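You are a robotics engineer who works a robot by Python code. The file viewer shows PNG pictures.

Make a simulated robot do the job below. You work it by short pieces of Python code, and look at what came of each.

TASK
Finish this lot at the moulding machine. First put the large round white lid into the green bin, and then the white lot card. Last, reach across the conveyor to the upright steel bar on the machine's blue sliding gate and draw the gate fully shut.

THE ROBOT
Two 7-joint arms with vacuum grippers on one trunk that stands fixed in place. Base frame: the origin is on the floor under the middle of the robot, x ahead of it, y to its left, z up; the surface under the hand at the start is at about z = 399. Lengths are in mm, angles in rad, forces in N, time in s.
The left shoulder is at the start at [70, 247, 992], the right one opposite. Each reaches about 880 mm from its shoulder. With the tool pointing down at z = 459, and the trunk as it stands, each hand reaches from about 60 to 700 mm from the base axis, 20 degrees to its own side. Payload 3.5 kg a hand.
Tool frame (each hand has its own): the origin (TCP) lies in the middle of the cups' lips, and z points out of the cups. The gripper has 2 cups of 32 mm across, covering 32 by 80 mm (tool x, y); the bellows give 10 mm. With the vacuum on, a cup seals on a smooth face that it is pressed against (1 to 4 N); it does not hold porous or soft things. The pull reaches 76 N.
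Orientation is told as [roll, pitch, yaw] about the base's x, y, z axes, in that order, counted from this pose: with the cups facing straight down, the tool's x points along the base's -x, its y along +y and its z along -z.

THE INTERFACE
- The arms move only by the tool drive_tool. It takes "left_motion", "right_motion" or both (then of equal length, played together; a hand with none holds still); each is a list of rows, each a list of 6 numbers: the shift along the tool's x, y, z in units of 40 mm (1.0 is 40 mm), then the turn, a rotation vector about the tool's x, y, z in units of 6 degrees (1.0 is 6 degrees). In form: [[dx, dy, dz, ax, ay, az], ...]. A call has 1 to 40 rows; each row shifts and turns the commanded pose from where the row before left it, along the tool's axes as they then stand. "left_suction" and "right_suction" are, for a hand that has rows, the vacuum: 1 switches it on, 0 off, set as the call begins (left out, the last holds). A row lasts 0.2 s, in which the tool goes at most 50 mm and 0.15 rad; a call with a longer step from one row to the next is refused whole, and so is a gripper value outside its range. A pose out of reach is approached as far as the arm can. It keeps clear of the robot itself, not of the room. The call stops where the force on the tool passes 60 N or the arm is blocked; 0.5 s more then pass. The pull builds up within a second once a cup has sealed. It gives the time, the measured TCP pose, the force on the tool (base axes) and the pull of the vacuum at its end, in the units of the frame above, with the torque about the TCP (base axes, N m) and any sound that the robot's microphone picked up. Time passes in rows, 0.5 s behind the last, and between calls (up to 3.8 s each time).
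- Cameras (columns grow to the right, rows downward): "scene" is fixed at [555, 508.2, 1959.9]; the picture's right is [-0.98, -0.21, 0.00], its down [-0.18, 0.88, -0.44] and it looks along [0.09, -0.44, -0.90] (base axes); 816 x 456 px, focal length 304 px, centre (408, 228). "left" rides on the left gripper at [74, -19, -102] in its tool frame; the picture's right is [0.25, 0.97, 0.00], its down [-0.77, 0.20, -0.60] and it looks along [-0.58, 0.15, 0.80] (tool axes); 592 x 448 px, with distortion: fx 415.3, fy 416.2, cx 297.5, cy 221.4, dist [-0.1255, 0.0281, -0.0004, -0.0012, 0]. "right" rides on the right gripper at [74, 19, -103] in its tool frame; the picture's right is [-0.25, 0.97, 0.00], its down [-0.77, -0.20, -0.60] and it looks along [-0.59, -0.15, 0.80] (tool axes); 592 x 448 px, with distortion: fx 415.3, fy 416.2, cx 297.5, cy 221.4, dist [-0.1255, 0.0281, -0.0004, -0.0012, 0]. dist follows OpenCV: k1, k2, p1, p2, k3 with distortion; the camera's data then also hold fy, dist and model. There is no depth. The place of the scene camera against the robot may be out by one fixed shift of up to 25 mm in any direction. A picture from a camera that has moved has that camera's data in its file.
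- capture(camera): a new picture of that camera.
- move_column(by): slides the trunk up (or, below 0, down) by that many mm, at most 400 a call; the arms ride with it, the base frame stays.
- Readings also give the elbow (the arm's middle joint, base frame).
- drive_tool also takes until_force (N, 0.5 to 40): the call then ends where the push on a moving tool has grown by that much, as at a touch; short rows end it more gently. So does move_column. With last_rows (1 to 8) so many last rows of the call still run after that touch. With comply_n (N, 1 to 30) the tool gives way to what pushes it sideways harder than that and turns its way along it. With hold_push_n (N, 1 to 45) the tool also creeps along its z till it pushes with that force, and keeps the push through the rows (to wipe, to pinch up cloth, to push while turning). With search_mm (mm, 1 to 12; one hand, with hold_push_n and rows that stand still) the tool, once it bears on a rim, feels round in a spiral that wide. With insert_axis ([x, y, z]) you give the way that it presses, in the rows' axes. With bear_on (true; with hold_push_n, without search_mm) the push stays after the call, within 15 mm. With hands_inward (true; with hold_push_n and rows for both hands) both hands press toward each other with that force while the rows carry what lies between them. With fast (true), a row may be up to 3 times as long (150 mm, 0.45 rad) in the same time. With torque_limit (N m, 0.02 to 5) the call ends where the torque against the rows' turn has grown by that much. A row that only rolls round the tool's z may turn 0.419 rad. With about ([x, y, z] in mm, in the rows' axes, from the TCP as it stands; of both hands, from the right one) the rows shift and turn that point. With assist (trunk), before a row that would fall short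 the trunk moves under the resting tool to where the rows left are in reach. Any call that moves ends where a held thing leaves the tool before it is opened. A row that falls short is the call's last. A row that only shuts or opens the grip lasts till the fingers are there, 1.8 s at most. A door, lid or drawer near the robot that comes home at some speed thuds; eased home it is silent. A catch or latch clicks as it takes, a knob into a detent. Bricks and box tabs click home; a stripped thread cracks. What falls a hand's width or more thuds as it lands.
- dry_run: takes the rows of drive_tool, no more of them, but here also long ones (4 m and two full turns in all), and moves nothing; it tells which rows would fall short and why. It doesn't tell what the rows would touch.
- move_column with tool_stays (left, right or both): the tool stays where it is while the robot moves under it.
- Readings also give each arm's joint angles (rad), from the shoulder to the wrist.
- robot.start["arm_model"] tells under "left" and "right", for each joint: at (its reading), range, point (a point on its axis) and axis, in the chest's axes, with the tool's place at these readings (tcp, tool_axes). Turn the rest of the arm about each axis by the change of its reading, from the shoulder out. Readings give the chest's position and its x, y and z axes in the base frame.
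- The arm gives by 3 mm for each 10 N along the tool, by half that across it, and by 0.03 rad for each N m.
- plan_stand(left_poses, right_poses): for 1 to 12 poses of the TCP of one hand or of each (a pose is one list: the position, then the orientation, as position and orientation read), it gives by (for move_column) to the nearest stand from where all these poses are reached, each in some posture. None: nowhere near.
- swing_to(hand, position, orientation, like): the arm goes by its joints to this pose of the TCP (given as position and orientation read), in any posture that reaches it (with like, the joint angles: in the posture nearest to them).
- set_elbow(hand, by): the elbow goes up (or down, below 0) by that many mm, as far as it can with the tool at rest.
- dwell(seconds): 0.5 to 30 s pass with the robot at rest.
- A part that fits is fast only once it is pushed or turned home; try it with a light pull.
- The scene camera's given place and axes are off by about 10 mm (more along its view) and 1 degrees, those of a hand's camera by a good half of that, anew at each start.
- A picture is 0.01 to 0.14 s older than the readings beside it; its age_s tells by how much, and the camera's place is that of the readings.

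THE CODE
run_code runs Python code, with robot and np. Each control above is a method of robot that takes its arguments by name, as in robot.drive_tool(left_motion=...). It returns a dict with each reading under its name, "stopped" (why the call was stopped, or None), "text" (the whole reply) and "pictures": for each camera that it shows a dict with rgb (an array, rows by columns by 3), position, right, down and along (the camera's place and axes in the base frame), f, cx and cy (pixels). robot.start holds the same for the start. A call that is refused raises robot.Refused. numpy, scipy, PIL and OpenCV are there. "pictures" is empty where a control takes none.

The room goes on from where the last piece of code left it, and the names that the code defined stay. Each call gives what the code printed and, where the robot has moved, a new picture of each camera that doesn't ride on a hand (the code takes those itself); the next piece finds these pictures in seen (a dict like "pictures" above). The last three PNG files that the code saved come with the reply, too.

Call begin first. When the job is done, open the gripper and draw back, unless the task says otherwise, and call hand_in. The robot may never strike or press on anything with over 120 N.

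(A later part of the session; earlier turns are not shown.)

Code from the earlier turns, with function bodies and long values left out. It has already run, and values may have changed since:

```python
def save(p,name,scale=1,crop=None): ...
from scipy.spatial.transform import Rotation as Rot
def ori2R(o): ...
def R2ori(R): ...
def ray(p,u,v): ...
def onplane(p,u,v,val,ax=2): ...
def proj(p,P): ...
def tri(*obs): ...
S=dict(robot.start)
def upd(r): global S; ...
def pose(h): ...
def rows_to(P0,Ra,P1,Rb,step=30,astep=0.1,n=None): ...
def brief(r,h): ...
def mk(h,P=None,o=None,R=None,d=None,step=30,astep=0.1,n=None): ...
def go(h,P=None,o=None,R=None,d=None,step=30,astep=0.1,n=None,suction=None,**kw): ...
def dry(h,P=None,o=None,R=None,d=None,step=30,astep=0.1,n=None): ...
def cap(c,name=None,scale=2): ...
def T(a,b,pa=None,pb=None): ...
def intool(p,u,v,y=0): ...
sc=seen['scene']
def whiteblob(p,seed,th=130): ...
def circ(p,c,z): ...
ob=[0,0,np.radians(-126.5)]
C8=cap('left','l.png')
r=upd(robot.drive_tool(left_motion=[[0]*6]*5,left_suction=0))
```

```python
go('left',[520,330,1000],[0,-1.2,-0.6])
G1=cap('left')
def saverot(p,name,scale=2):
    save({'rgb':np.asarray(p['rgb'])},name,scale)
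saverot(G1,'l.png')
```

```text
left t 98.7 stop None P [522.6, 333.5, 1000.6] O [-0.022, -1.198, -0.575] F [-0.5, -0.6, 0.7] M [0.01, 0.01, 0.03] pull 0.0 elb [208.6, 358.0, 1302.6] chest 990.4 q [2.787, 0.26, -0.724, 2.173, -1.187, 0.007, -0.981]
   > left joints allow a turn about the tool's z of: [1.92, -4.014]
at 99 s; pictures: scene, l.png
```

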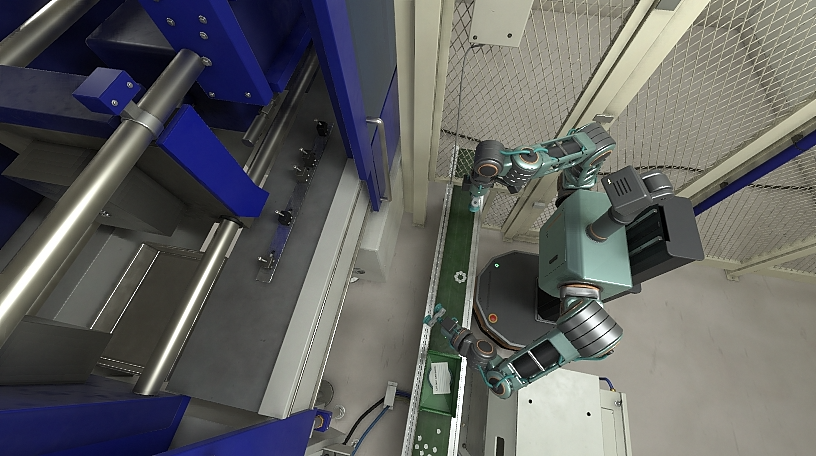

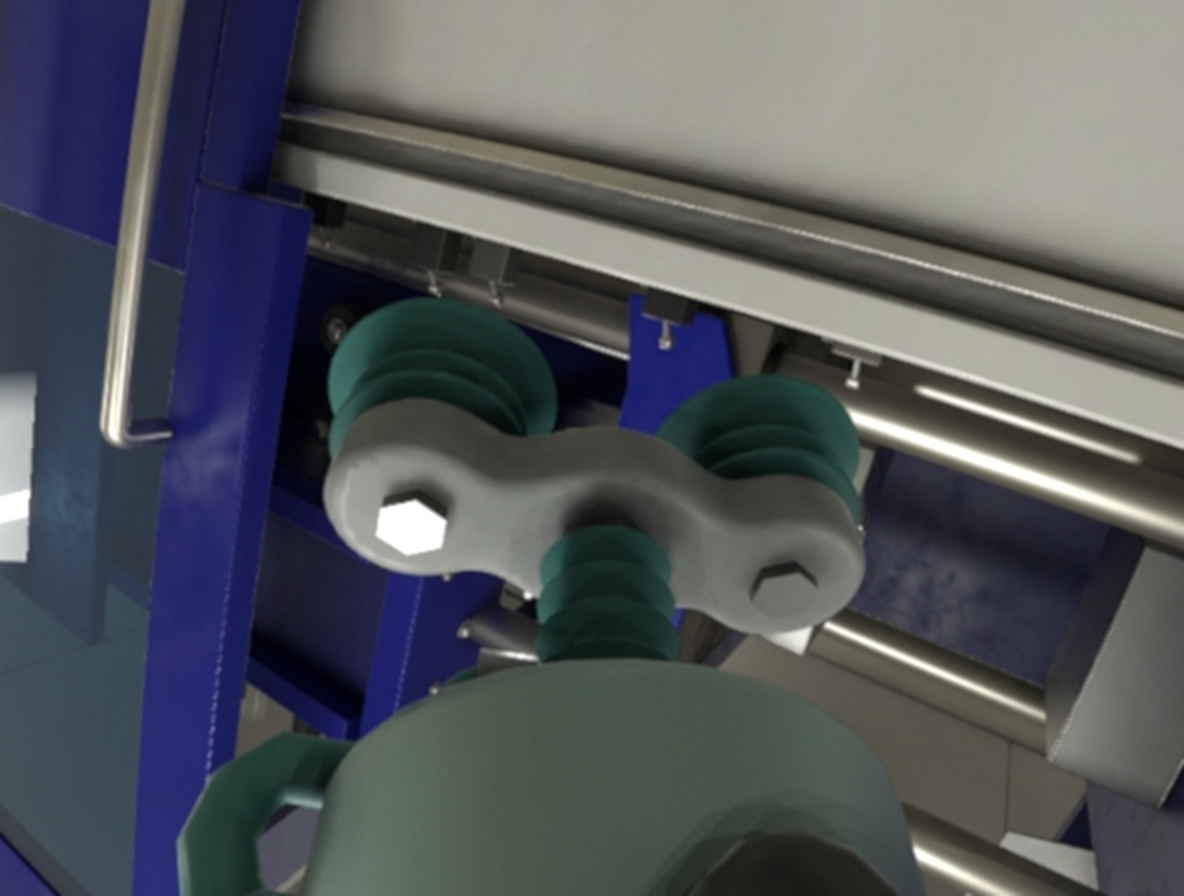

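```python
print('top',tri((G1,116/2,436/2),(sc,280+398/4,485/4)))
print('top root',tri((G1,170/2,430/2),(sc,280+345/4,479/4)))
go('left',[540,200,900],[0,-1.1,-0.9])
G2=cap('left','l.png')
```

```text
top (array([ 800.3, -212.3, 1224.5]), array([1.1, 1.1]))
top root (array([ 846.4, -209.3, 1223.6]), array([1., 1.]))
left t 100.3 stop None P [541.1, 200.4, 898.3] O [0.013, -1.104, -0.909] F [0.4, 1.1, 0.0] M [0.02, -0.03, 0.0] pull 0.0 elb [309.8, 309.4, 1249.7] chest 990.9 q [2.478, 0.148, -0.428, 2.142, -1.189, 0.103, -1.143]
   > left joints allow a turn about the tool's z of: [1.92, -4.189]
at 100 s; pictures: scene, l.png
```

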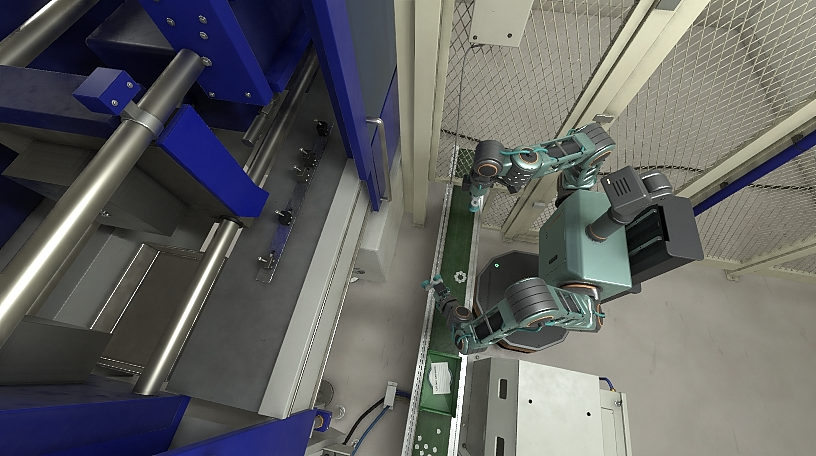

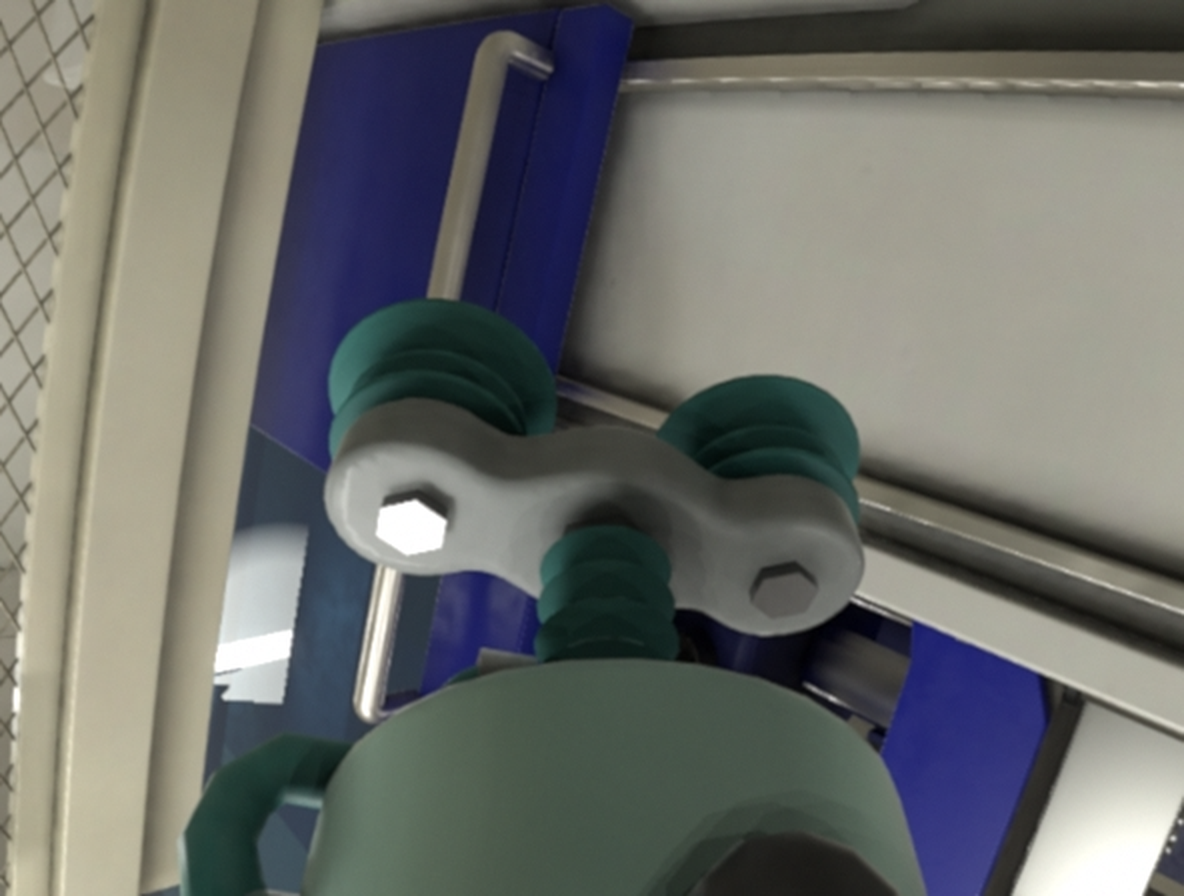

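```python
print('top',tri((G1,116/2,436/2),(G2,369/2,711/2)),tri((sc,280+398/4,485/4),(G2,369/2,711/2)))
print('bot',tri((sc,280+437/4,796/4),(G2,497/2,44/2)))
print('bot root',tri((sc,280+403/4,796/4),(G2,550/2,66/2)))
print('gate corner',tri((sc,280+394/4,846/4),(G2,608/2,5/2)))
for x in (795,800):
  print('bar sides',[onplane(G2,u/2,v/2,x,0) for u,v in ((428,295),(459,298),(376,570),(403,574))],[onplane(G1,u/2,v/2,x,0) for u,v in ((152,3),(186,3),(110,330),(137,330))])
print('gate edge',[onplane(G2,u/2,v/2,846,0) for u,v in ((608,5),(560,12))],[onplane(G1,u/2,v/2,846,0) for u,v in ((200,184),(272,200),(185,270),(0,207))])
print('post',[onplane(G2,u/2,v/2,-484,1) for u,v in ((150,0),(258,0),(322,0),(140,890),(195,800))])
go('left',[540,350,1000],[0,-1.15,0.3])
G3=cap('left','l.png')
```

```text
top (array([ 791.1, -198.4, 1218.5]), array([1., 1.])) (array([ 800.4, -209.6, 1226.6]), array([0.1, 0.1]))
bot (array([ 805.8, -227.3,  714. ]), array([5.2, 5.2]))
bot root (array([ 846.1, -215.8,  716.5]), array([6.9, 6.9]))
gate corner (array([ 848.5, -169.6,  674. ]), array([6.4, 6.4]))
bar sides [array([ 795. , -224.3,  898.9]), array([ 795. , -186.6,  895.4]), array([ 795. , -225.4, 1112.1]), array([ 795. , -190. , 1100.9])] [array([ 795. , -228.7,  891.4]), array([ 795. , -187.6,  888.9]), array([ 795. , -228.4, 1139.9]), array([ 795. , -192.5, 1130.2])]
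bar sides [array([ 800. , -231.6,  899.2]), array([ 800. , -193.4,  895.6]), array([ 800. , -232.8, 1115.4]), array([ 800. , -196.9, 1104.1])] [array([ 800. , -236.7,  890.4]), array([ 800. , -195.1,  887.9]), array([ 800. , -236.3, 1142.2]), array([ 800. , -200. , 1132.3])]
gate edge [array([ 846. , -157.4,  676.1]), array([ 846. , -207. ,  676.9])] [array([ 846. , -209.5, 1015. ]), array([ 846. , -122.8, 1011.5]), array([ 846. , -213.2, 1085.7]), array([ 846. , -529. , 1092.8])]
post [array([ 645.5, -484. ,  713.4]), array([ 733.2, -484. ,  681.7]), array([ 791.2, -484. ,  660.1]), array([ 734.3, -484. , 1590.5]), array([ 786.5, -484. , 1488.3])]
left t 104.9 stop None P [539.9, 348.1, 999.8] O [-0.003, -1.146, 0.299] F [0.7, 0.5, -0.5] M [0.0, 0.0, 0.01] pull 0.0 elb [195.3, 481.3, 1229.2] chest 991.4 q [2.744, 0.778, 0.665, 2.354, 1.164, 0.579, 0.075]
   > left joints allow a turn about the tool's z of: [2.967, -2.967]
at 105 s; pictures: scene, l.png
```

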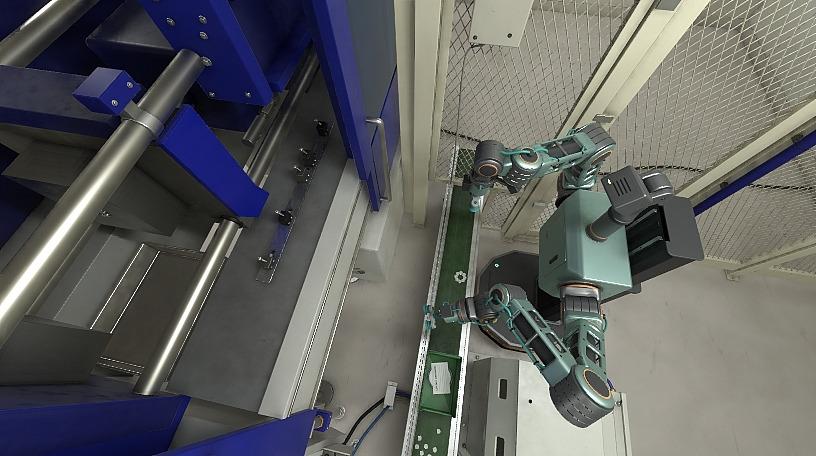

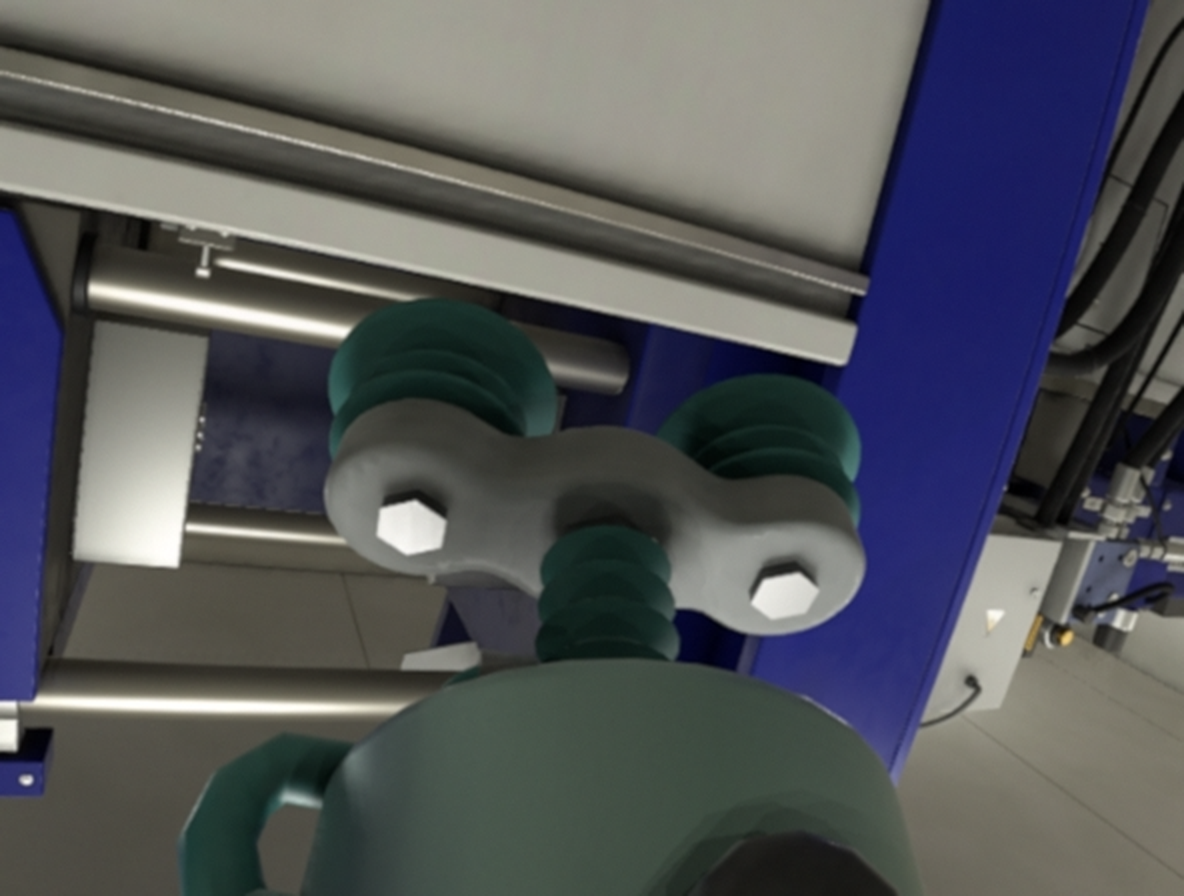

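```python
print('rail end',tri((G3,868/2,287/2),(sc,160+516/4,280+546/4)))
print('sill',tri((G3,848/2,366/2),(sc,160+497/4,280+555/4)))
for x in (846,860,880):
    print(x,[onplane(G3,u/2,v/2,x,0) for u,v in ((935,5),(868,287),(1140,20),(900,770))])
    print('  sc',[onplane(sc,160+u/4,280+v/4,x,0) for u,v in ((620,514),(580,700),(516,546))])
print(robot.plan_stand(right_poses=[[815,-235,1000,0,-1.5,0],[815,500,1000,0,-1.5,0]])['text'])
```

```text
rail end (array([865.8, 674.4, 942. ]), array([3.5, 3.5]))
sill (array([860.4, 672.8, 995.7]), array([2.7, 2.7]))
846 [array([846. , 655.2, 765.7]), array([846. , 661.7, 943. ]), array([846. , 847.8, 700.5]), array([ 846. ,  850.9, 1312.8])]
  sc [array([846. , 660.9, 761.2]), array([846. , 802.2, 709. ]), array([ 846. ,  660.3, 1014. ])]
860 [array([860. , 667.2, 758.8]), array([860., 674., 942.]), array([860. , 866.2, 691.4]), array([ 860. ,  869.4, 1324.1])]
  sc [array([860. , 668.3, 703.5]), array([860. , 816.4, 648.8]), array([860. , 667.6, 968.5])]
880 [array([880. , 684.4, 748.9]), array([880. , 691.5, 940.5]), array([880. , 892.6, 678.4]), array([ 880. ,  896. , 1340.3])]
  sc [array([880. , 678.8, 621.1]), array([880. , 836.6, 562.9]), array([880. , 678.1, 903.5])]
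by: None
at 105 s; pictures: scene
```

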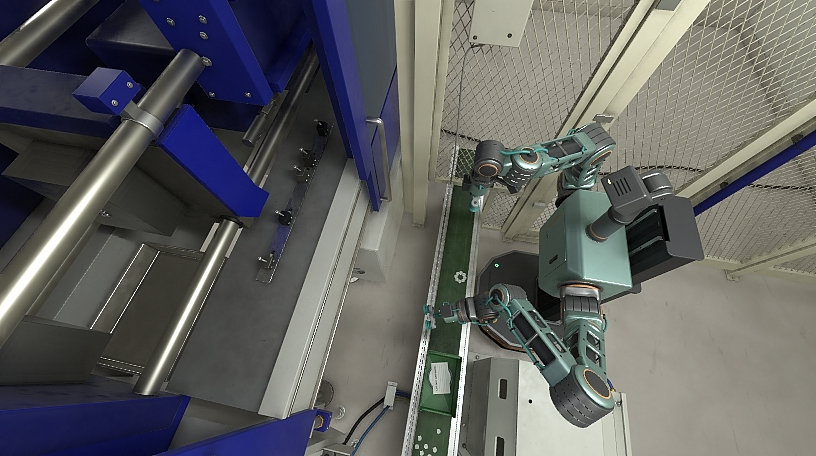

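```python
from scipy.optimize import least_squares
AM=robot.start['arm_model']
def fk(h,q,chest=None):
    m=AM[h];R=np.eye(3);t=np.zeros(3);pts=[]
    for i in range(7):
        p=np.array(m['point'][i]);a=np.array(m['axis'][i]);a=a/np.linalg.norm(a)
        pts.append(R@p+t)
        Ri=Rot.from_rotvec(a*(q[i]-m['at'][i])).as_matrix()
        t=R@(p-Ri@p)+t;R=R@Ri
    c=np.array(S['chest position'] if chest is None else chest)
    return R@np.array(m['tcp'])+t+c,R@np.array(m['tool_axes']).T,np.array(pts)+c
def Rh(psi,side=1,pitch=0):
    z=np.array([np.cos(psi)*np.cos(pitch),np.sin(psi)*np.cos(pitch),-np.sin(pitch)]);x=side*np.array([-np.sin(psi),np.cos(psi),0]);return np.c_[x,np.cross(z,x),z]
def ik(h,P,R,q0,ey=None,w=1.0):
    lo,hi=np.array(AM[h]['range']).T
    def f(q):
        p,r,pts=fk(h,q)
        e=list(p-P)+list(300*Rot.from_matrix(r.T@R).as_rotvec())+list(w*(q-np.array(q0)))
        if ey is not None:e.append(0.05*(pts[3][1]-ey))
        return e
    s=least_squares(f,np.clip(q0,lo+.03,hi-.03),bounds=(lo+.02,hi-.02))
    p,r,pts=fk(h,s.x)
    return s.x,np.linalg.norm(p-P),np.linalg.norm(Rot.from_matrix(r.T@R).as_rotvec()),pts[3]
print(fk('left',S['left_joint angles'])[0],S['left_position'])
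for side in (1,-1):
  q=S['right_joint angles']
  for P,psi in [((700,-260,1000),0),((820,-260,1000),0),((820,-100,1000),0.15),((820,0,1000),0.25),((820,100,1000),0.35),((820,150,1000),0.4),((820,200,1000),0.5)]:
    q,e,ea,el=ik('right',np.array(P),Rh(psi,side),q,ey=-247+0.4*(P[1]+247))
    print('R',side,P,np.round(q,2).tolist(),round(e,1),round(ea,3),el)
for side in (1,-1):
  q=S['left_joint angles']
  for P,psi in [((700,0,1000),0),((820,0,1000),0),((820,80,1000),0),((820,250,1000),0),((820,450,1000),0.15),((820,590,1000),0.3),((820,630,1000),0.35)]:
    q,e,ea,el=ik('left',np.array(P),Rh(psi,side),q,ey=300+0.4*(P[1]-247))
    print('L',side,P,np.round(q,2).tolist(),round(e,1),round(ea,3),el)
print([onplane(sc,u,v,-490,1) for u,v in ((470,42),(518,47),(603,118),(592,140))])
```

```text
[538.2 349.3 999.7] [539.9, 348.1, 999.8]
R 1 (700, -260, 1000) [2.52, 0.02, -0.04, 1.95, -0.09, 1.0, 1.51] 0.0 0.0 [ 303.4 -254.8 1263.5]
R 1 (820, -260, 1000) [2.28, 0.01, -0.03, 1.44, -0.04, 0.73, 1.56] 0.0 0.0 [ 361.4 -252.3 1200.2]
R 1 (820, -100, 1000) [2.25, -0.15, 0.17, 1.37, 0.09, 0.7, 1.59] 0.0 0.0 [ 362.9 -188.2 1189.9]
R 1 (820, 0, 1000) [2.2, -0.26, 0.26, 1.23, 0.13, 0.62, 1.58] 0.0 0.0 [ 365.5 -148.1 1169.1]
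R 1 (820, 100, 1000) [2.1, -0.37, 0.32, 0.99, 0.14, 0.51, 1.54] 0.0 0.0 [ 369.4 -108.  1132.1]
R 1 (820, 150, 1000) [1.99, -0.38, 0.47, 0.81, 0.14, 0.43, 1.35] 0.0 0.0 [ 378.9 -100.4 1100.1]
R 1 (820, 200, 1000) [1.8, -0.38, 0.77, 0.53, 0.05, 0.29, 0.92] 0.0 0.0 [ 389.8  -93.2 1044.6]
R -1 (700, -260, 1000) [2.52, 0.01, -0.05, 1.95, -0.09, 1.0, -1.62] 0.0 0.0 [ 303.5 -250.3 1263.5]
R -1 (820, -260, 1000) [2.28, 0.01, -0.03, 1.44, -0.04, 0.73, -1.58] 0.0 0.0 [ 361.4 -252.2 1200.2]
R -1 (820, -100, 1000) [2.25, -0.15, 0.17, 1.37, 0.09, 0.7, -1.55] 0.0 0.0 [ 362.8 -188.2 1190. ]
R -1 (820, 0, 1000) [2.2, -0.26, 0.26, 1.23, 0.13, 0.62, -1.56] 0.0 0.0 [ 365.5 -148.1 1169.2]
R -1 (820, 100, 1000) [2.1, -0.37, 0.32, 0.99, 0.14, 0.51, -1.6] 0.0 0.0 [ 369.4 -108.  1132.1]
R -1 (820, 150, 1000) [1.99, -0.38, 0.47, 0.81, 0.14, 0.43, -1.79] 0.0 0.0 [ 378.9 -100.4 1100.1]
R -1 (820, 200, 1000) [1.8, -0.38, 0.77, 0.53, 0.05, 0.29, -2.22] 0.0 0.0 [ 389.8  -93.2 1044.7]
L 1 (700, 0, 1000) [2.19, -0.07, 0.94, 1.6, 1.07, 0.96, -1.41] 0.0 0.0 [ 369.8  197.6 1181.8]
L 1 (820, 0, 1000) [2.0, -0.07, 0.89, 1.11, 0.54, 0.8, -1.99] 0.0 0.0 [ 401.   199.  1120.6]
L 1 (820, 80, 1000) [2.13, 0.02, 0.64, 1.29, 0.44, 0.77, -1.82] 0.0 0.0 [ 386.4  234.1 1159.5]
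L 1 (820, 250, 1000) [2.26, 0.17, 0.2, 1.44, -0.0, 0.73, -1.83] 0.0 0.0 [ 361.2  301.8 1193.4]
L 1 (820, 450, 1000) [2.24, 0.38, -0.03, 1.29, -0.21, 0.61, -1.9] 0.0 0.0 [ 349.   381.2 1172.3]
L 1 (820, 590, 1000) [2.12, 0.56, 0.0, 0.99, -0.2, 0.44, -1.95] 0.0 0.0 [ 344.   436.6 1124.1]
L 1 (820, 630, 1000) [2.06, 0.62, 0.09, 0.85, -0.18, 0.37, -2.0] 0.0 0.0 [ 343.1  452.4 1100.3]
L -1 (700, 0, 1000) [2.17, -0.05, 0.97, 1.6, 1.07, 0.98, 1.7] 0.0 0.0 [ 373.5  203.6 1177.2]
L -1 (820, 0, 1000) [2.0, -0.07, 0.89, 1.11, 0.54, 0.8, 1.15] 0.0 0.0 [ 401.   199.2 1120.5]
L -1 (820, 80, 1000) [2.13, 0.02, 0.64, 1.29, 0.44, 0.77, 1.32] 0.0 0.0 [ 386.4  234.1 1159.5]
L -1 (820, 250, 1000) [2.26, 0.17, 0.2, 1.44, -0.0, 0.73, 1.31] 0.0 0.0 [ 361.2  301.8 1193.4]
L -1 (820, 450, 1000) [2.24, 0.38, -0.03, 1.29, -0.21, 0.61, 1.24] 0.0 0.0 [ 349.1  381.2 1172.3]
L -1 (820, 590, 1000) [2.12, 0.56, 0.0, 0.99, -0.2, 0.44, 1.2] 0.0 0.0 [ 344.1  436.6 1124. ]
L -1 (820, 630, 1000) [2.05, 0.62, 0.09, 0.85, -0.18, 0.37, 1.14] 0.0 0.0 [ 343.1  452.4 1100.2]
[array([ 559.1, -490. , 1345.7]), array([ 406.6, -490. , 1349.3]), array([  24.5, -490. , 1130.3]), array([   5.4, -490. , 1018.5])]
at 105 s; pictures: none, as the robot has not moved
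```

```python
Pt=np.array([670,-255,1000.]);Rt=Rh(0.05,1)
qt,e,ea,el=ik('right',Pt,Rt,[2.52,0.02,-0.04,1.95,-0.09,1.0,1.51],ey=-230)
print(np.round(qt,2).tolist(),e,ea,el,R2ori(Rt).tolist())
q0=np.array(S['right_joint angles'])
for s in np.linspace(0,1,11):
    p,r,pts=fk('right',q0+(qt-q0)*s);print(round(s,1),p,pts[3],pts[5],p+r@[90,20,-120])
```

```text
[2.56, -0.06, -0.17, 2.05, -0.32, 1.05, 1.43] 0.0030652260546916005 1.6993317582002096e-05 [ 292.8 -230.1 1271.9] [1.5707963267948966, 0.0, -1.5207963267948967]
0.0 [ 457.5   22.9 1191. ] [ 181.4 -130.7 1312.1] [ 456.7   22.4 1381. ] [ 366.9   42.2 1310.7]
0.1 [ 521.3  -11.4 1159.4] [ 193.8 -140.1 1310.8] [ 486.2   -0.4 1345.8] [ 413.8   25.5 1259.2]
0.2 [ 577.5  -43.7 1130.5] [ 206.1 -149.7 1308.8] [ 510.9  -26.5 1307.7] [ 458.2    5.4 1209.7]
0.3 [ 624.7  -72.6 1103.6] [ 218.2 -159.5 1306.2] [ 530.1  -55.2 1267.4] [ 497.9  -15.9 1163.5]
0.4 [ 661.8  -98.1 1078.1] [ 230.  -169.4 1303. ] [ 543.   -86.  1225.9] [ 530.7  -36.6 1121.9]
0.5 [ 688.4 -121.  1054.6] [ 241.4 -179.3 1299.2] [ 549.1 -117.9 1183.9] [ 555.4  -56.1 1086.3]
0.6 [ 704.2 -142.7 1034.1] [ 252.5 -189.4 1294.8] [ 548.2 -150.2 1142.3] [ 571.   -74.7 1057.6]
0.7 [ 709.8 -165.1 1017.8] [ 263.2 -199.5 1289.8] [ 540.4 -181.8 1102.3] [ 577.6  -93.9 1036.9]
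0.8 [ 705.6 -190.3 1006.5] [ 273.5 -209.7 1284.4] [ 526.1 -212.  1064.7] [ 575.4 -115.4 1024.4]
0.9 [ 692.3 -220.  1000.7] [ 283.4 -219.9 1278.4] [ 505.7 -239.8 1030.3] [ 564.7 -140.8 1019.3]
1.0 [ 670. -255. 1000.] [ 292.8 -230.1 1271.9] [ 480.2 -264.4  999.9] [ 545.7 -171.1 1020. ]
at 105 s; pictures: none, as the robot has not moved
```

```python
r=upd(robot.swing_to(hand='right',position=Pt.tolist(),orientation=R2ori(Rt).tolist(),like=qt.tolist()));brief(r,'right')
H1=cap('right','r.png')
print(proj(H1,[798,-210,1000])*2)
```

```text
right t 108.5 stop None P [671.4, -255.4, 999.3] O [1.571, 0.002, -1.52] F [0.4, 0.0, -0.6] M [-0.01, 0.02, -0.01] pull 0.0 elb [292.4, -242.4, 1274.6] chest 991.5 q [2.559, -0.016, -0.134, 2.051, -0.312, 1.051, 1.388]
[560.   22.3]
at 108 s; pictures: scene, r.png
```

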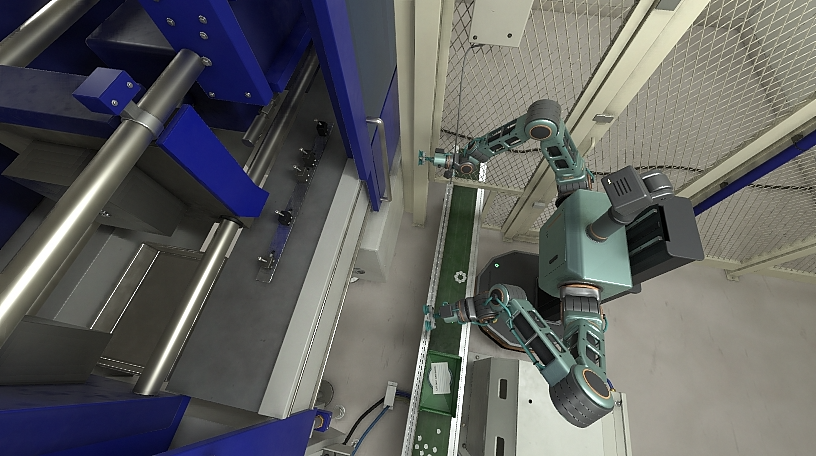

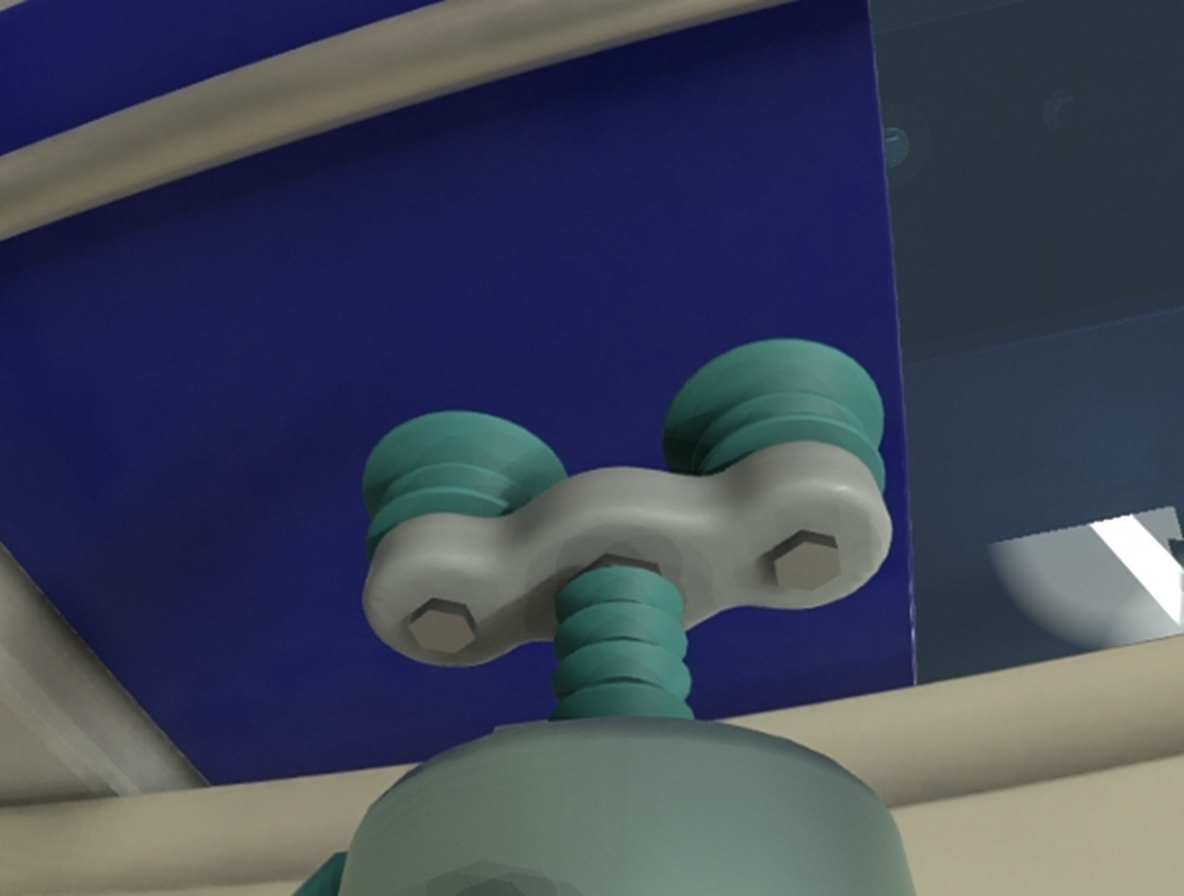

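```python
go('right',[740,-200,1000],R=Rt,step=15)
H2=cap('right','a.png')
go('right',[750,-255,1000],R=Rt,step=15)
H3=cap('right','b.png')
```

```text
right t 110.2 stop None P [739.0, -198.8, 1000.3] O [1.571, 0.0, -1.52] F [0.5, 0.2, -0.4] M [0.02, -0.01, 0.0] pull 0.1 elb [323.5, -236.0, 1244.3] chest 991.9 q [2.445, -0.019, 0.105, 1.792, 0.07, 0.918, 1.574]
   > right joints allow a turn about the tool's z of: [3.84, -0.698]
right t 111.4 stop None P [750.3, -256.1, 1000.5] O [1.571, 0.0, -1.52] F [0.5, 0.1, -0.8] M [0.01, 0.0, -0.01] pull 0.0 elb [329.4, -254.4, 1241.4] chest 991.4 q [2.426, 0.012, -0.084, 1.749, -0.192, 0.888, 1.466]
   > right joints allow a turn about the tool's z of: [3.665, -0.873]
at 111 s; pictures: scene, a.png, b.png
```

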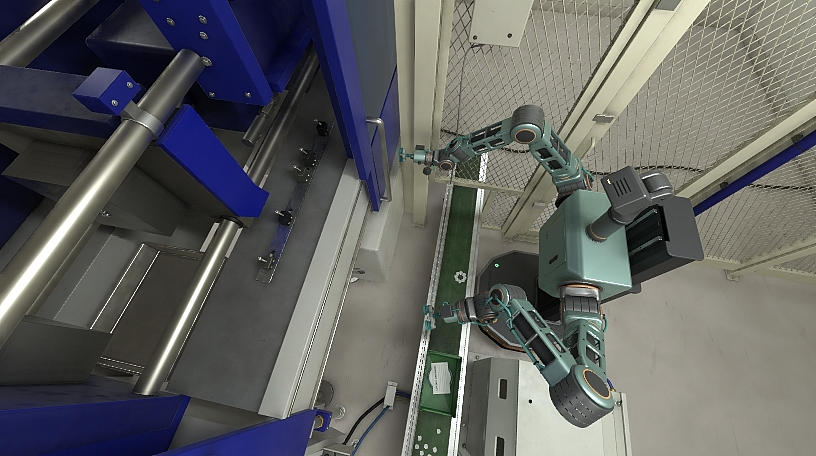

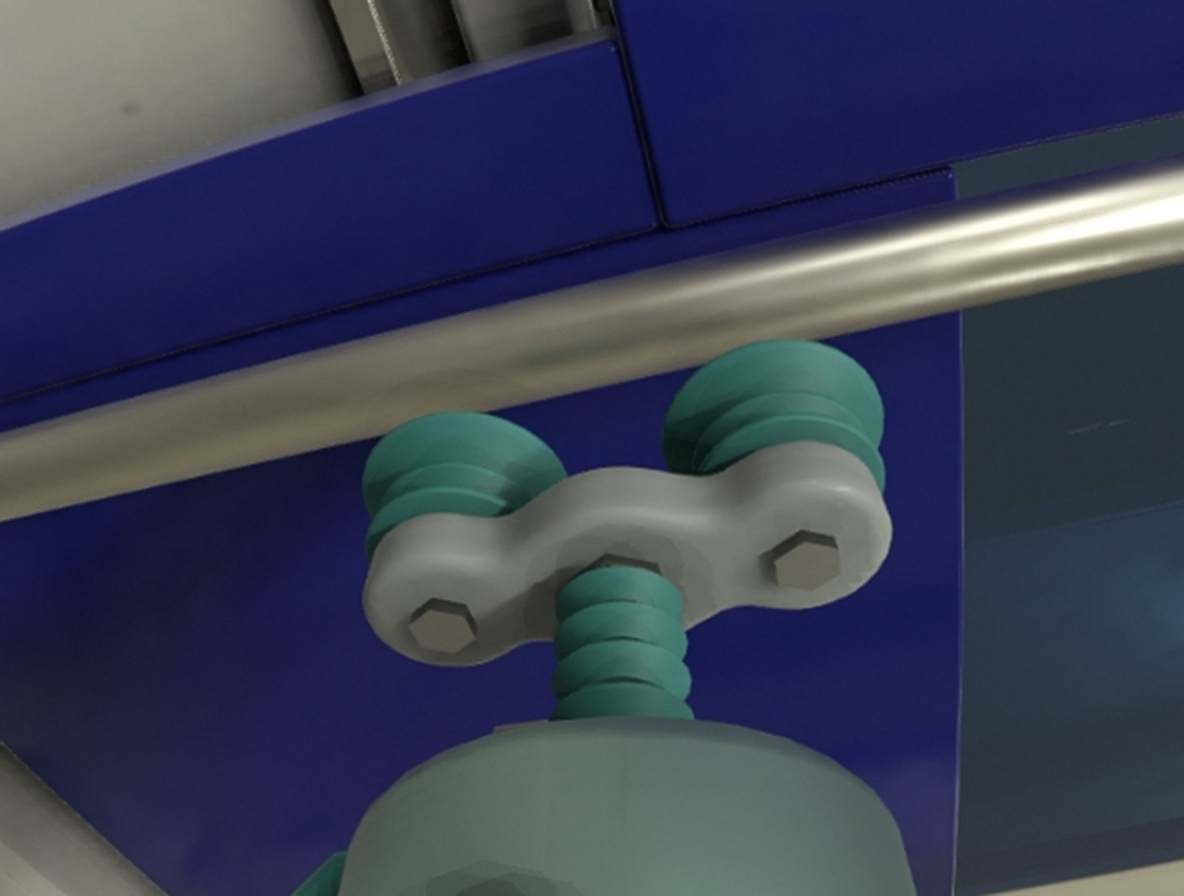

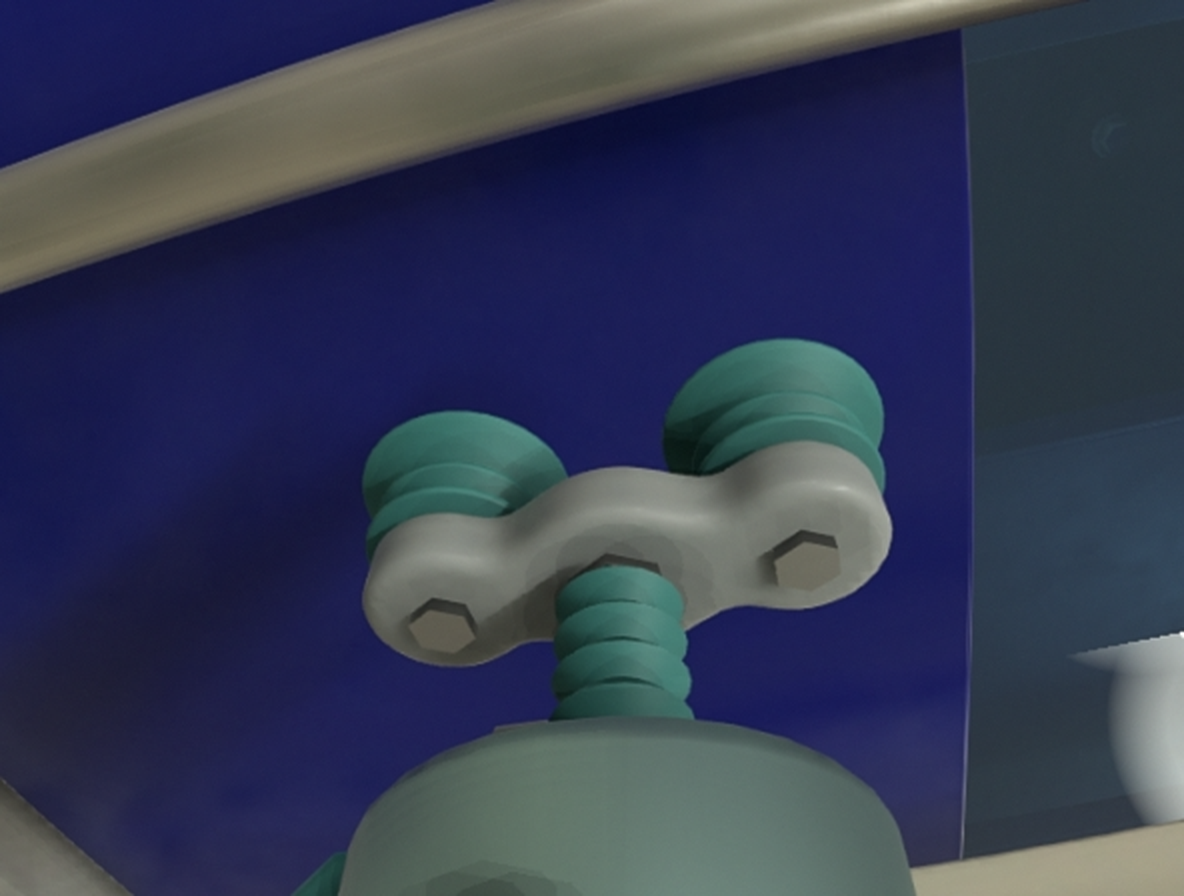

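```python
def fitbar(obs,x0=(798,-210,11)):
    def f(b):
        e=[]
        for p,u,v in obs:
            o,d=ray(p,u/2,v/2);d=d[:2]/np.linalg.norm(d[:2]);w=b[:2]-o[:2]
            e.append(abs(d[0]*w[1]-d[1]*w[0])-b[2])
        return e
    s=least_squares(f,x0);return s.x,s.fun
print(fitbar([(H1,0,155),(H1,0,240),(H1,440,2),(H1,440,98),(H2,0,433),(H2,0,520),(H2,600,283),(H2,600,389),(H2,1180,158),(H2,1180,266),(H3,0,168),(H3,0,294),(H3,490,2),(H3,490,143)]))
print('rivet behind',tri((H1,1062/2,110/2),(H3,1112/2,135/2)))
print('panel corner',tri((H2,952/2,168/2),(G1,185/2,270/2)))
print('stile corner',tri((H2,664/2,226/2),(G1,200/2,184/2)))
print('lead edge',[onplane(H2,u/2,v/2,846,0) for u,v in ((615,41),(300,135),(0,232))])
```

```text
(array([ 791.1, -207.5,   10.9]), array([-0.1,  0.4, -0.1,  0.6,  0.5, -0.7, -0.1,  0.2, -0.7,  0.4,  0.3, -0.2,  0.3, -0.6]))
rivet behind (array([1234.5, -407.5, 1337.7]), array([0.2, 0.2]))
panel corner (array([ 840. , -206.5, 1086.8]), array([2.7, 2.7]))
stile corner (array([ 843.8, -206.4, 1014.9]), array([0.2, 0.2]))
lead edge [array([ 846. , -159. , 1013.8]), array([ 846. , -159.6,  930.7]), array([ 846. , -158.6,  834.1])]
at 111 s; pictures: none, as the robot has not moved
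```

```python
go('right',[815,-250,1000],R=Rt,step=5,until_force=4)
H4=cap('right','a.png')
if S['stopped'] is None:
    go('right',d=[0,26,0],step=2,until_force=4)
H5=cap('right','b.png')
```

```text
right t 114.5 stop None P [812.9, -250.3, 999.4] O [1.571, 0.0, -1.52] F [0.6, -0.6, 0.2] M [0.01, -0.02, -0.01] pull 0.0 elb [357.8, -257.5, 1203.0] chest 991.4 q [2.292, 0.026, -0.031, 1.468, -0.122, 0.744, 1.494]
   > right joints allow a turn about the tool's z of: [3.665, -1.047]
right t 117.5 stop None P [814.4, -224.1, 1000.5] O [1.571, 0.0, -1.52] F [-0.4, 0.9, 0.2] M [0.0, 0.01, 0.0] pull 0.1 elb [358.7, -241.7, 1206.0] chest 992.5 q [2.29, -0.01, 0.012, 1.464, -0.045, 0.745, 1.538]
   > right joints allow a turn about the tool's z of: [3.84, -0.873]
at 117 s; pictures: scene, a.png, b.png
```

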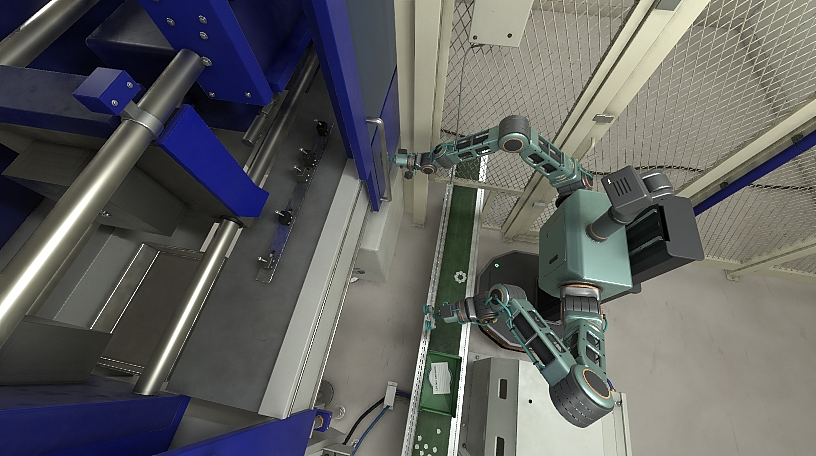

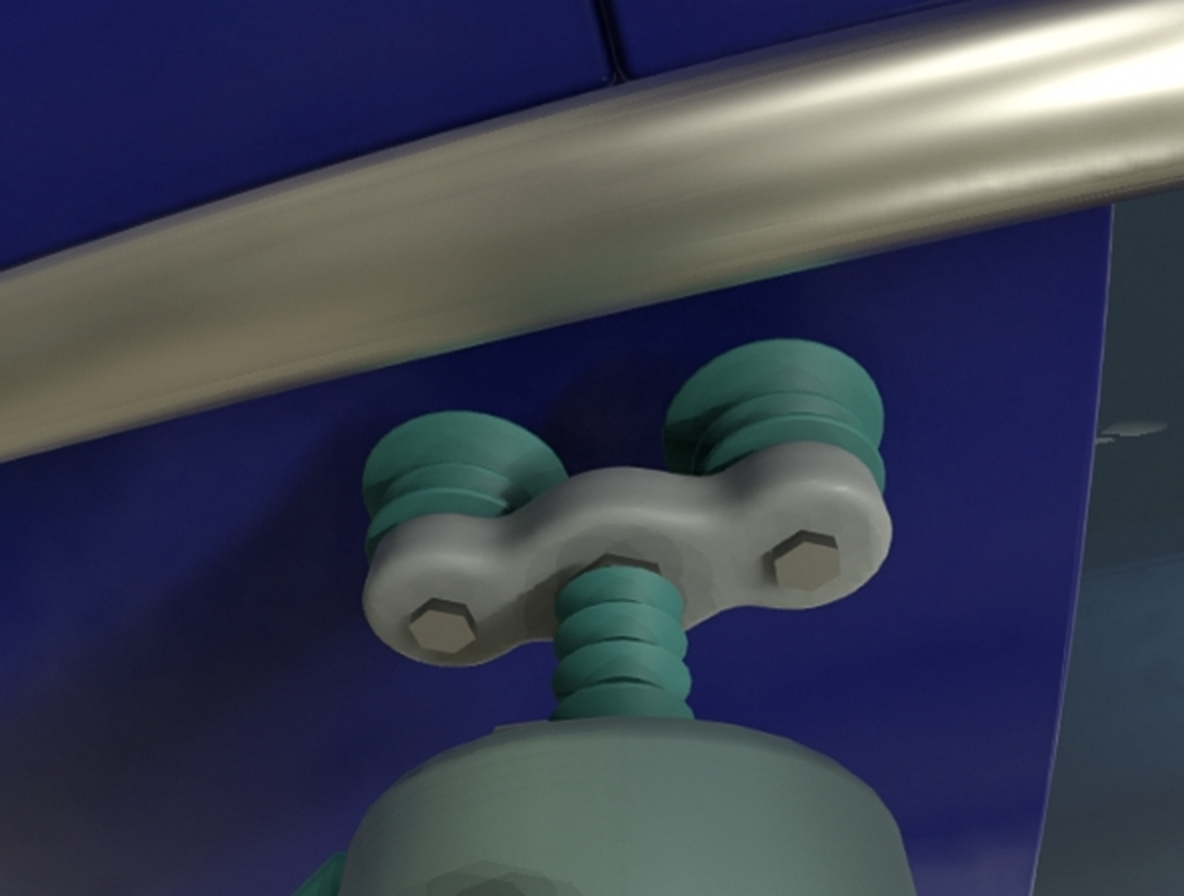

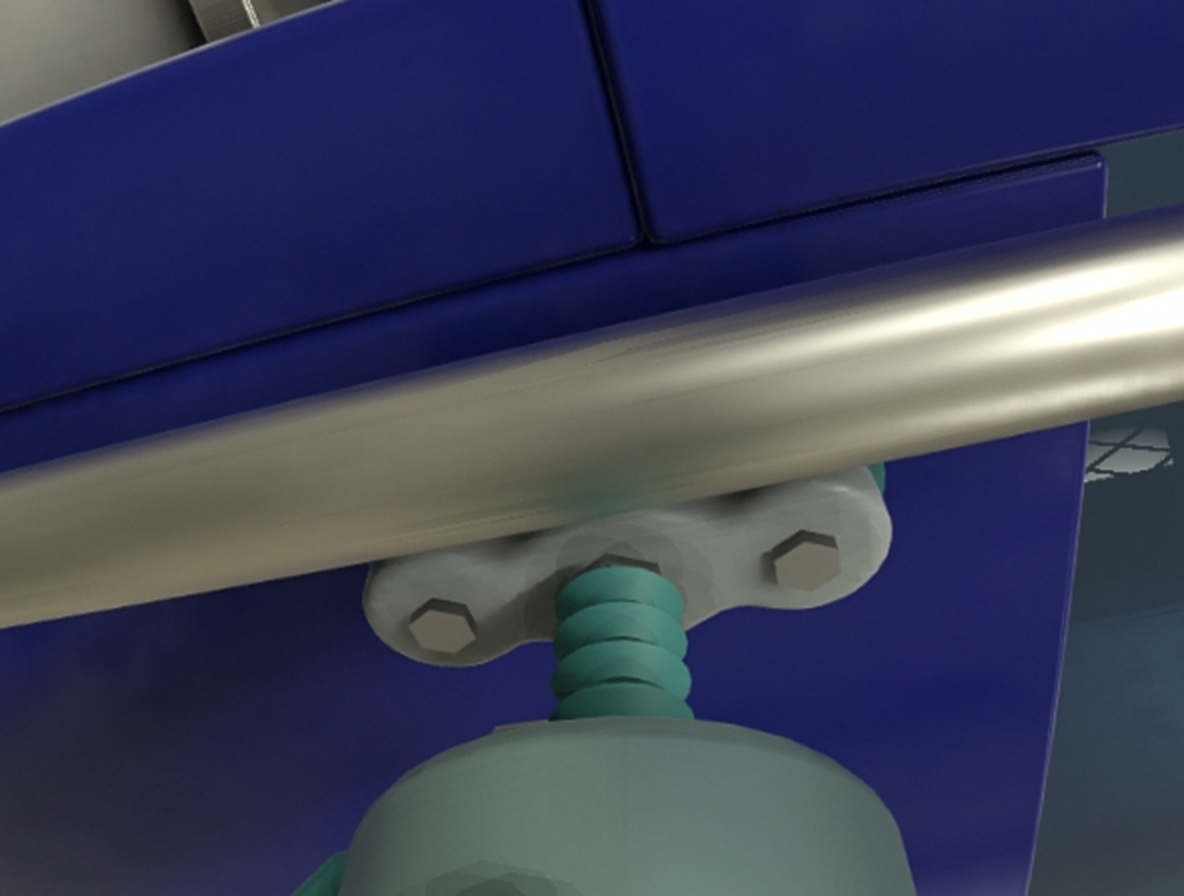

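```python
print(fitbar([(H4,0,272),(H4,0,463),(H4,600,88),(H4,600,316),(H4,1180,187)]))
print(fitbar([(H5,0,474),(H5,0,628),(H5,600,328),(H5,600,515),(H5,1180,203),(H5,1180,400)]))
print(fitbar([(H4,0,272),(H4,0,463),(H4,600,88),(H4,600,316),(H5,0,474),(H5,0,628),(H5,600,328),(H5,600,515)]))
print(onplane(H5,647/2,240/2,843,0),onplane(H4,620/2,80/2,843,0),onplane(H2,664/2,226/2,843,0))
print(tri((H5,647/2,240/2),(H2,664/2,226/2)))
```

```text
(array([ 708.7, -180.8,    0. ]), array([-0.,  0.,  0., -0., -0.]))
(array([ 709. , -155.6,    0. ]), array([ 0., -0.,  0., -0.,  0., -0.]))
(array([ 791.2, -207.2,   10.8]), array([-0.1,  0.2,  0.2,  0. , -0.2, -0. , -0. , -0.2]))
[ 843.  -206.2 1014.5] [ 843.  -205.1 1015. ] [ 843.  -206.1 1015.2]
(array([ 818.5, -197. , 1015.6]), array([0.1, 0.1]))
at 117 s; pictures: none, as the robot has not moved
```

```python
go('right',d=[0,-8,0],step=4)
go('right',d=[14,0,0],step=2,until_force=4)
go('right',d=[0,22,0],step=1.5,until_force=4)
H6=cap('right','b.png')
print(onplane(H6,647/2,240/2,843,0))
```

```text
right t 118.2 stop None P [814.7, -232.1, 1000.3] O [1.571, 0.0, -1.52] F [-0.7, 0.6, -0.2] M [0.01, 0.03, -0.03] pull 0.1 elb [356.0, -246.7, 1205.7] chest 992.5 q [2.292, -0.002, -0.002, 1.47, -0.068, 0.747, 1.527]
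   > right joints allow a turn about the tool's z of: [3.84, -1.047]
right t 119.9 stop None P [827.4, -232.8, 999.5] O [1.569, 0.0, -1.52] F [-0.3, -0.9, 0.4] M [0.05, 0.0, 0.0] pull 0.2 elb [364.1, -247.2, 1196.4] chest 992.5 q [2.26, 0.002, 0.0, 1.405, -0.068, 0.714, 1.525]
   > right joints allow a turn about the tool's z of: [3.84, -1.047]
right t 122.6 stop stopped in row 11 (right hand): the force on the tool changed by as much as was asked; the commanded pose now lies on the row's line, as far along as the tool got P [829.0, -220.4, 1000.3] O [1.571, 0.0, -1.518] F [0.3, -2.0, 0.1] M [-0.03, -0.01, 0.02] pull 0.1 elb [368.0, -241.3, 1196.2] chest 992.5 q [2.258, -0.01, 0.026, 1.396, -0.038, 0.709, 1.532]
   > right joints allow a turn about the tool's z of: [3.84, -1.047]
   > stopped in row 11 (right hand): the force on the tool changed by as much as was asked; the commanded pose now lies on the row's line, as far along as the tool got
[ 843.  -196.5 1015.1]
at 123 s; pictures: scene, b.png
```

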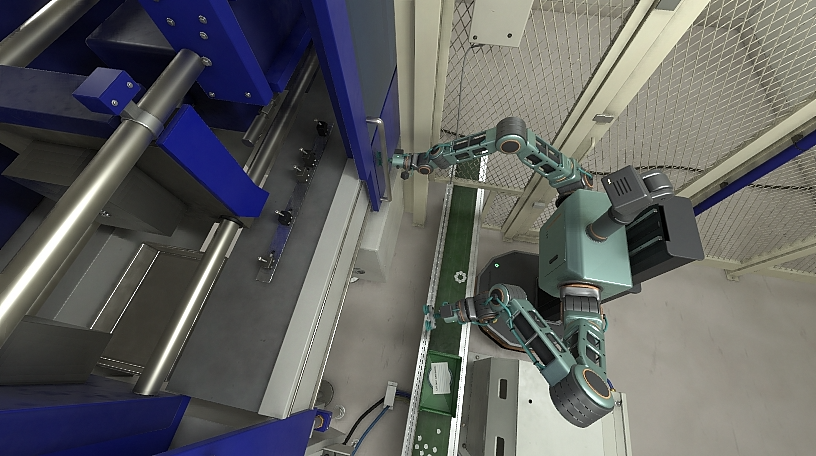

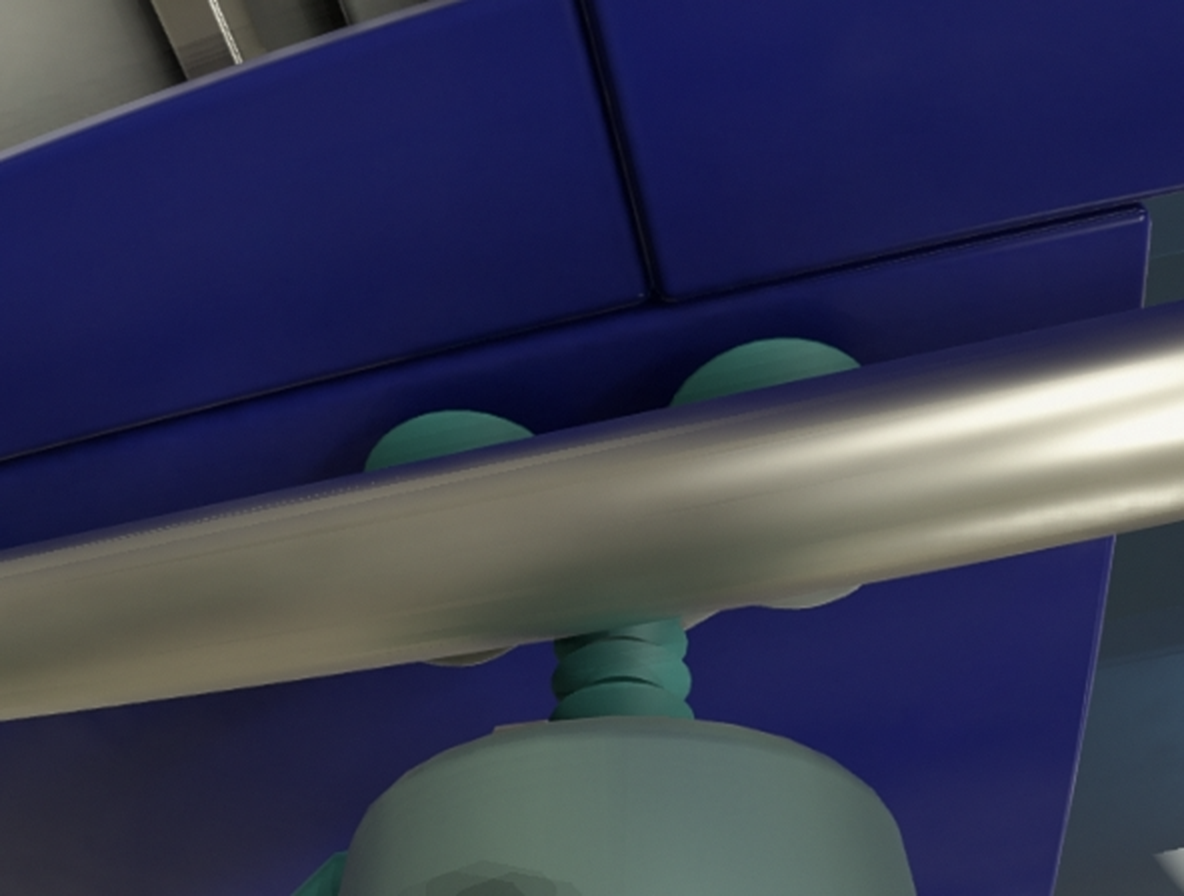

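```python
go('right',d=[0,30,0],step=3,until_force=35)
H7=cap('right','b.png')
```

```text
right t 125.1 stop None P [830.0, -195.7, 1001.0] O [1.571, 0.002, -1.516] F [1.2, -9.5, 2.5] M [0.0, -0.01, 0.31] pull 0.1 elb [365.3, -231.2, 1192.5] chest 992.4 q [2.255, -0.035, 0.082, 1.389, 0.03, 0.705, 1.548]
   > right joints allow a turn about the tool's z of: [3.84, -0.873]
at 125 s; pictures: scene, b.png
```

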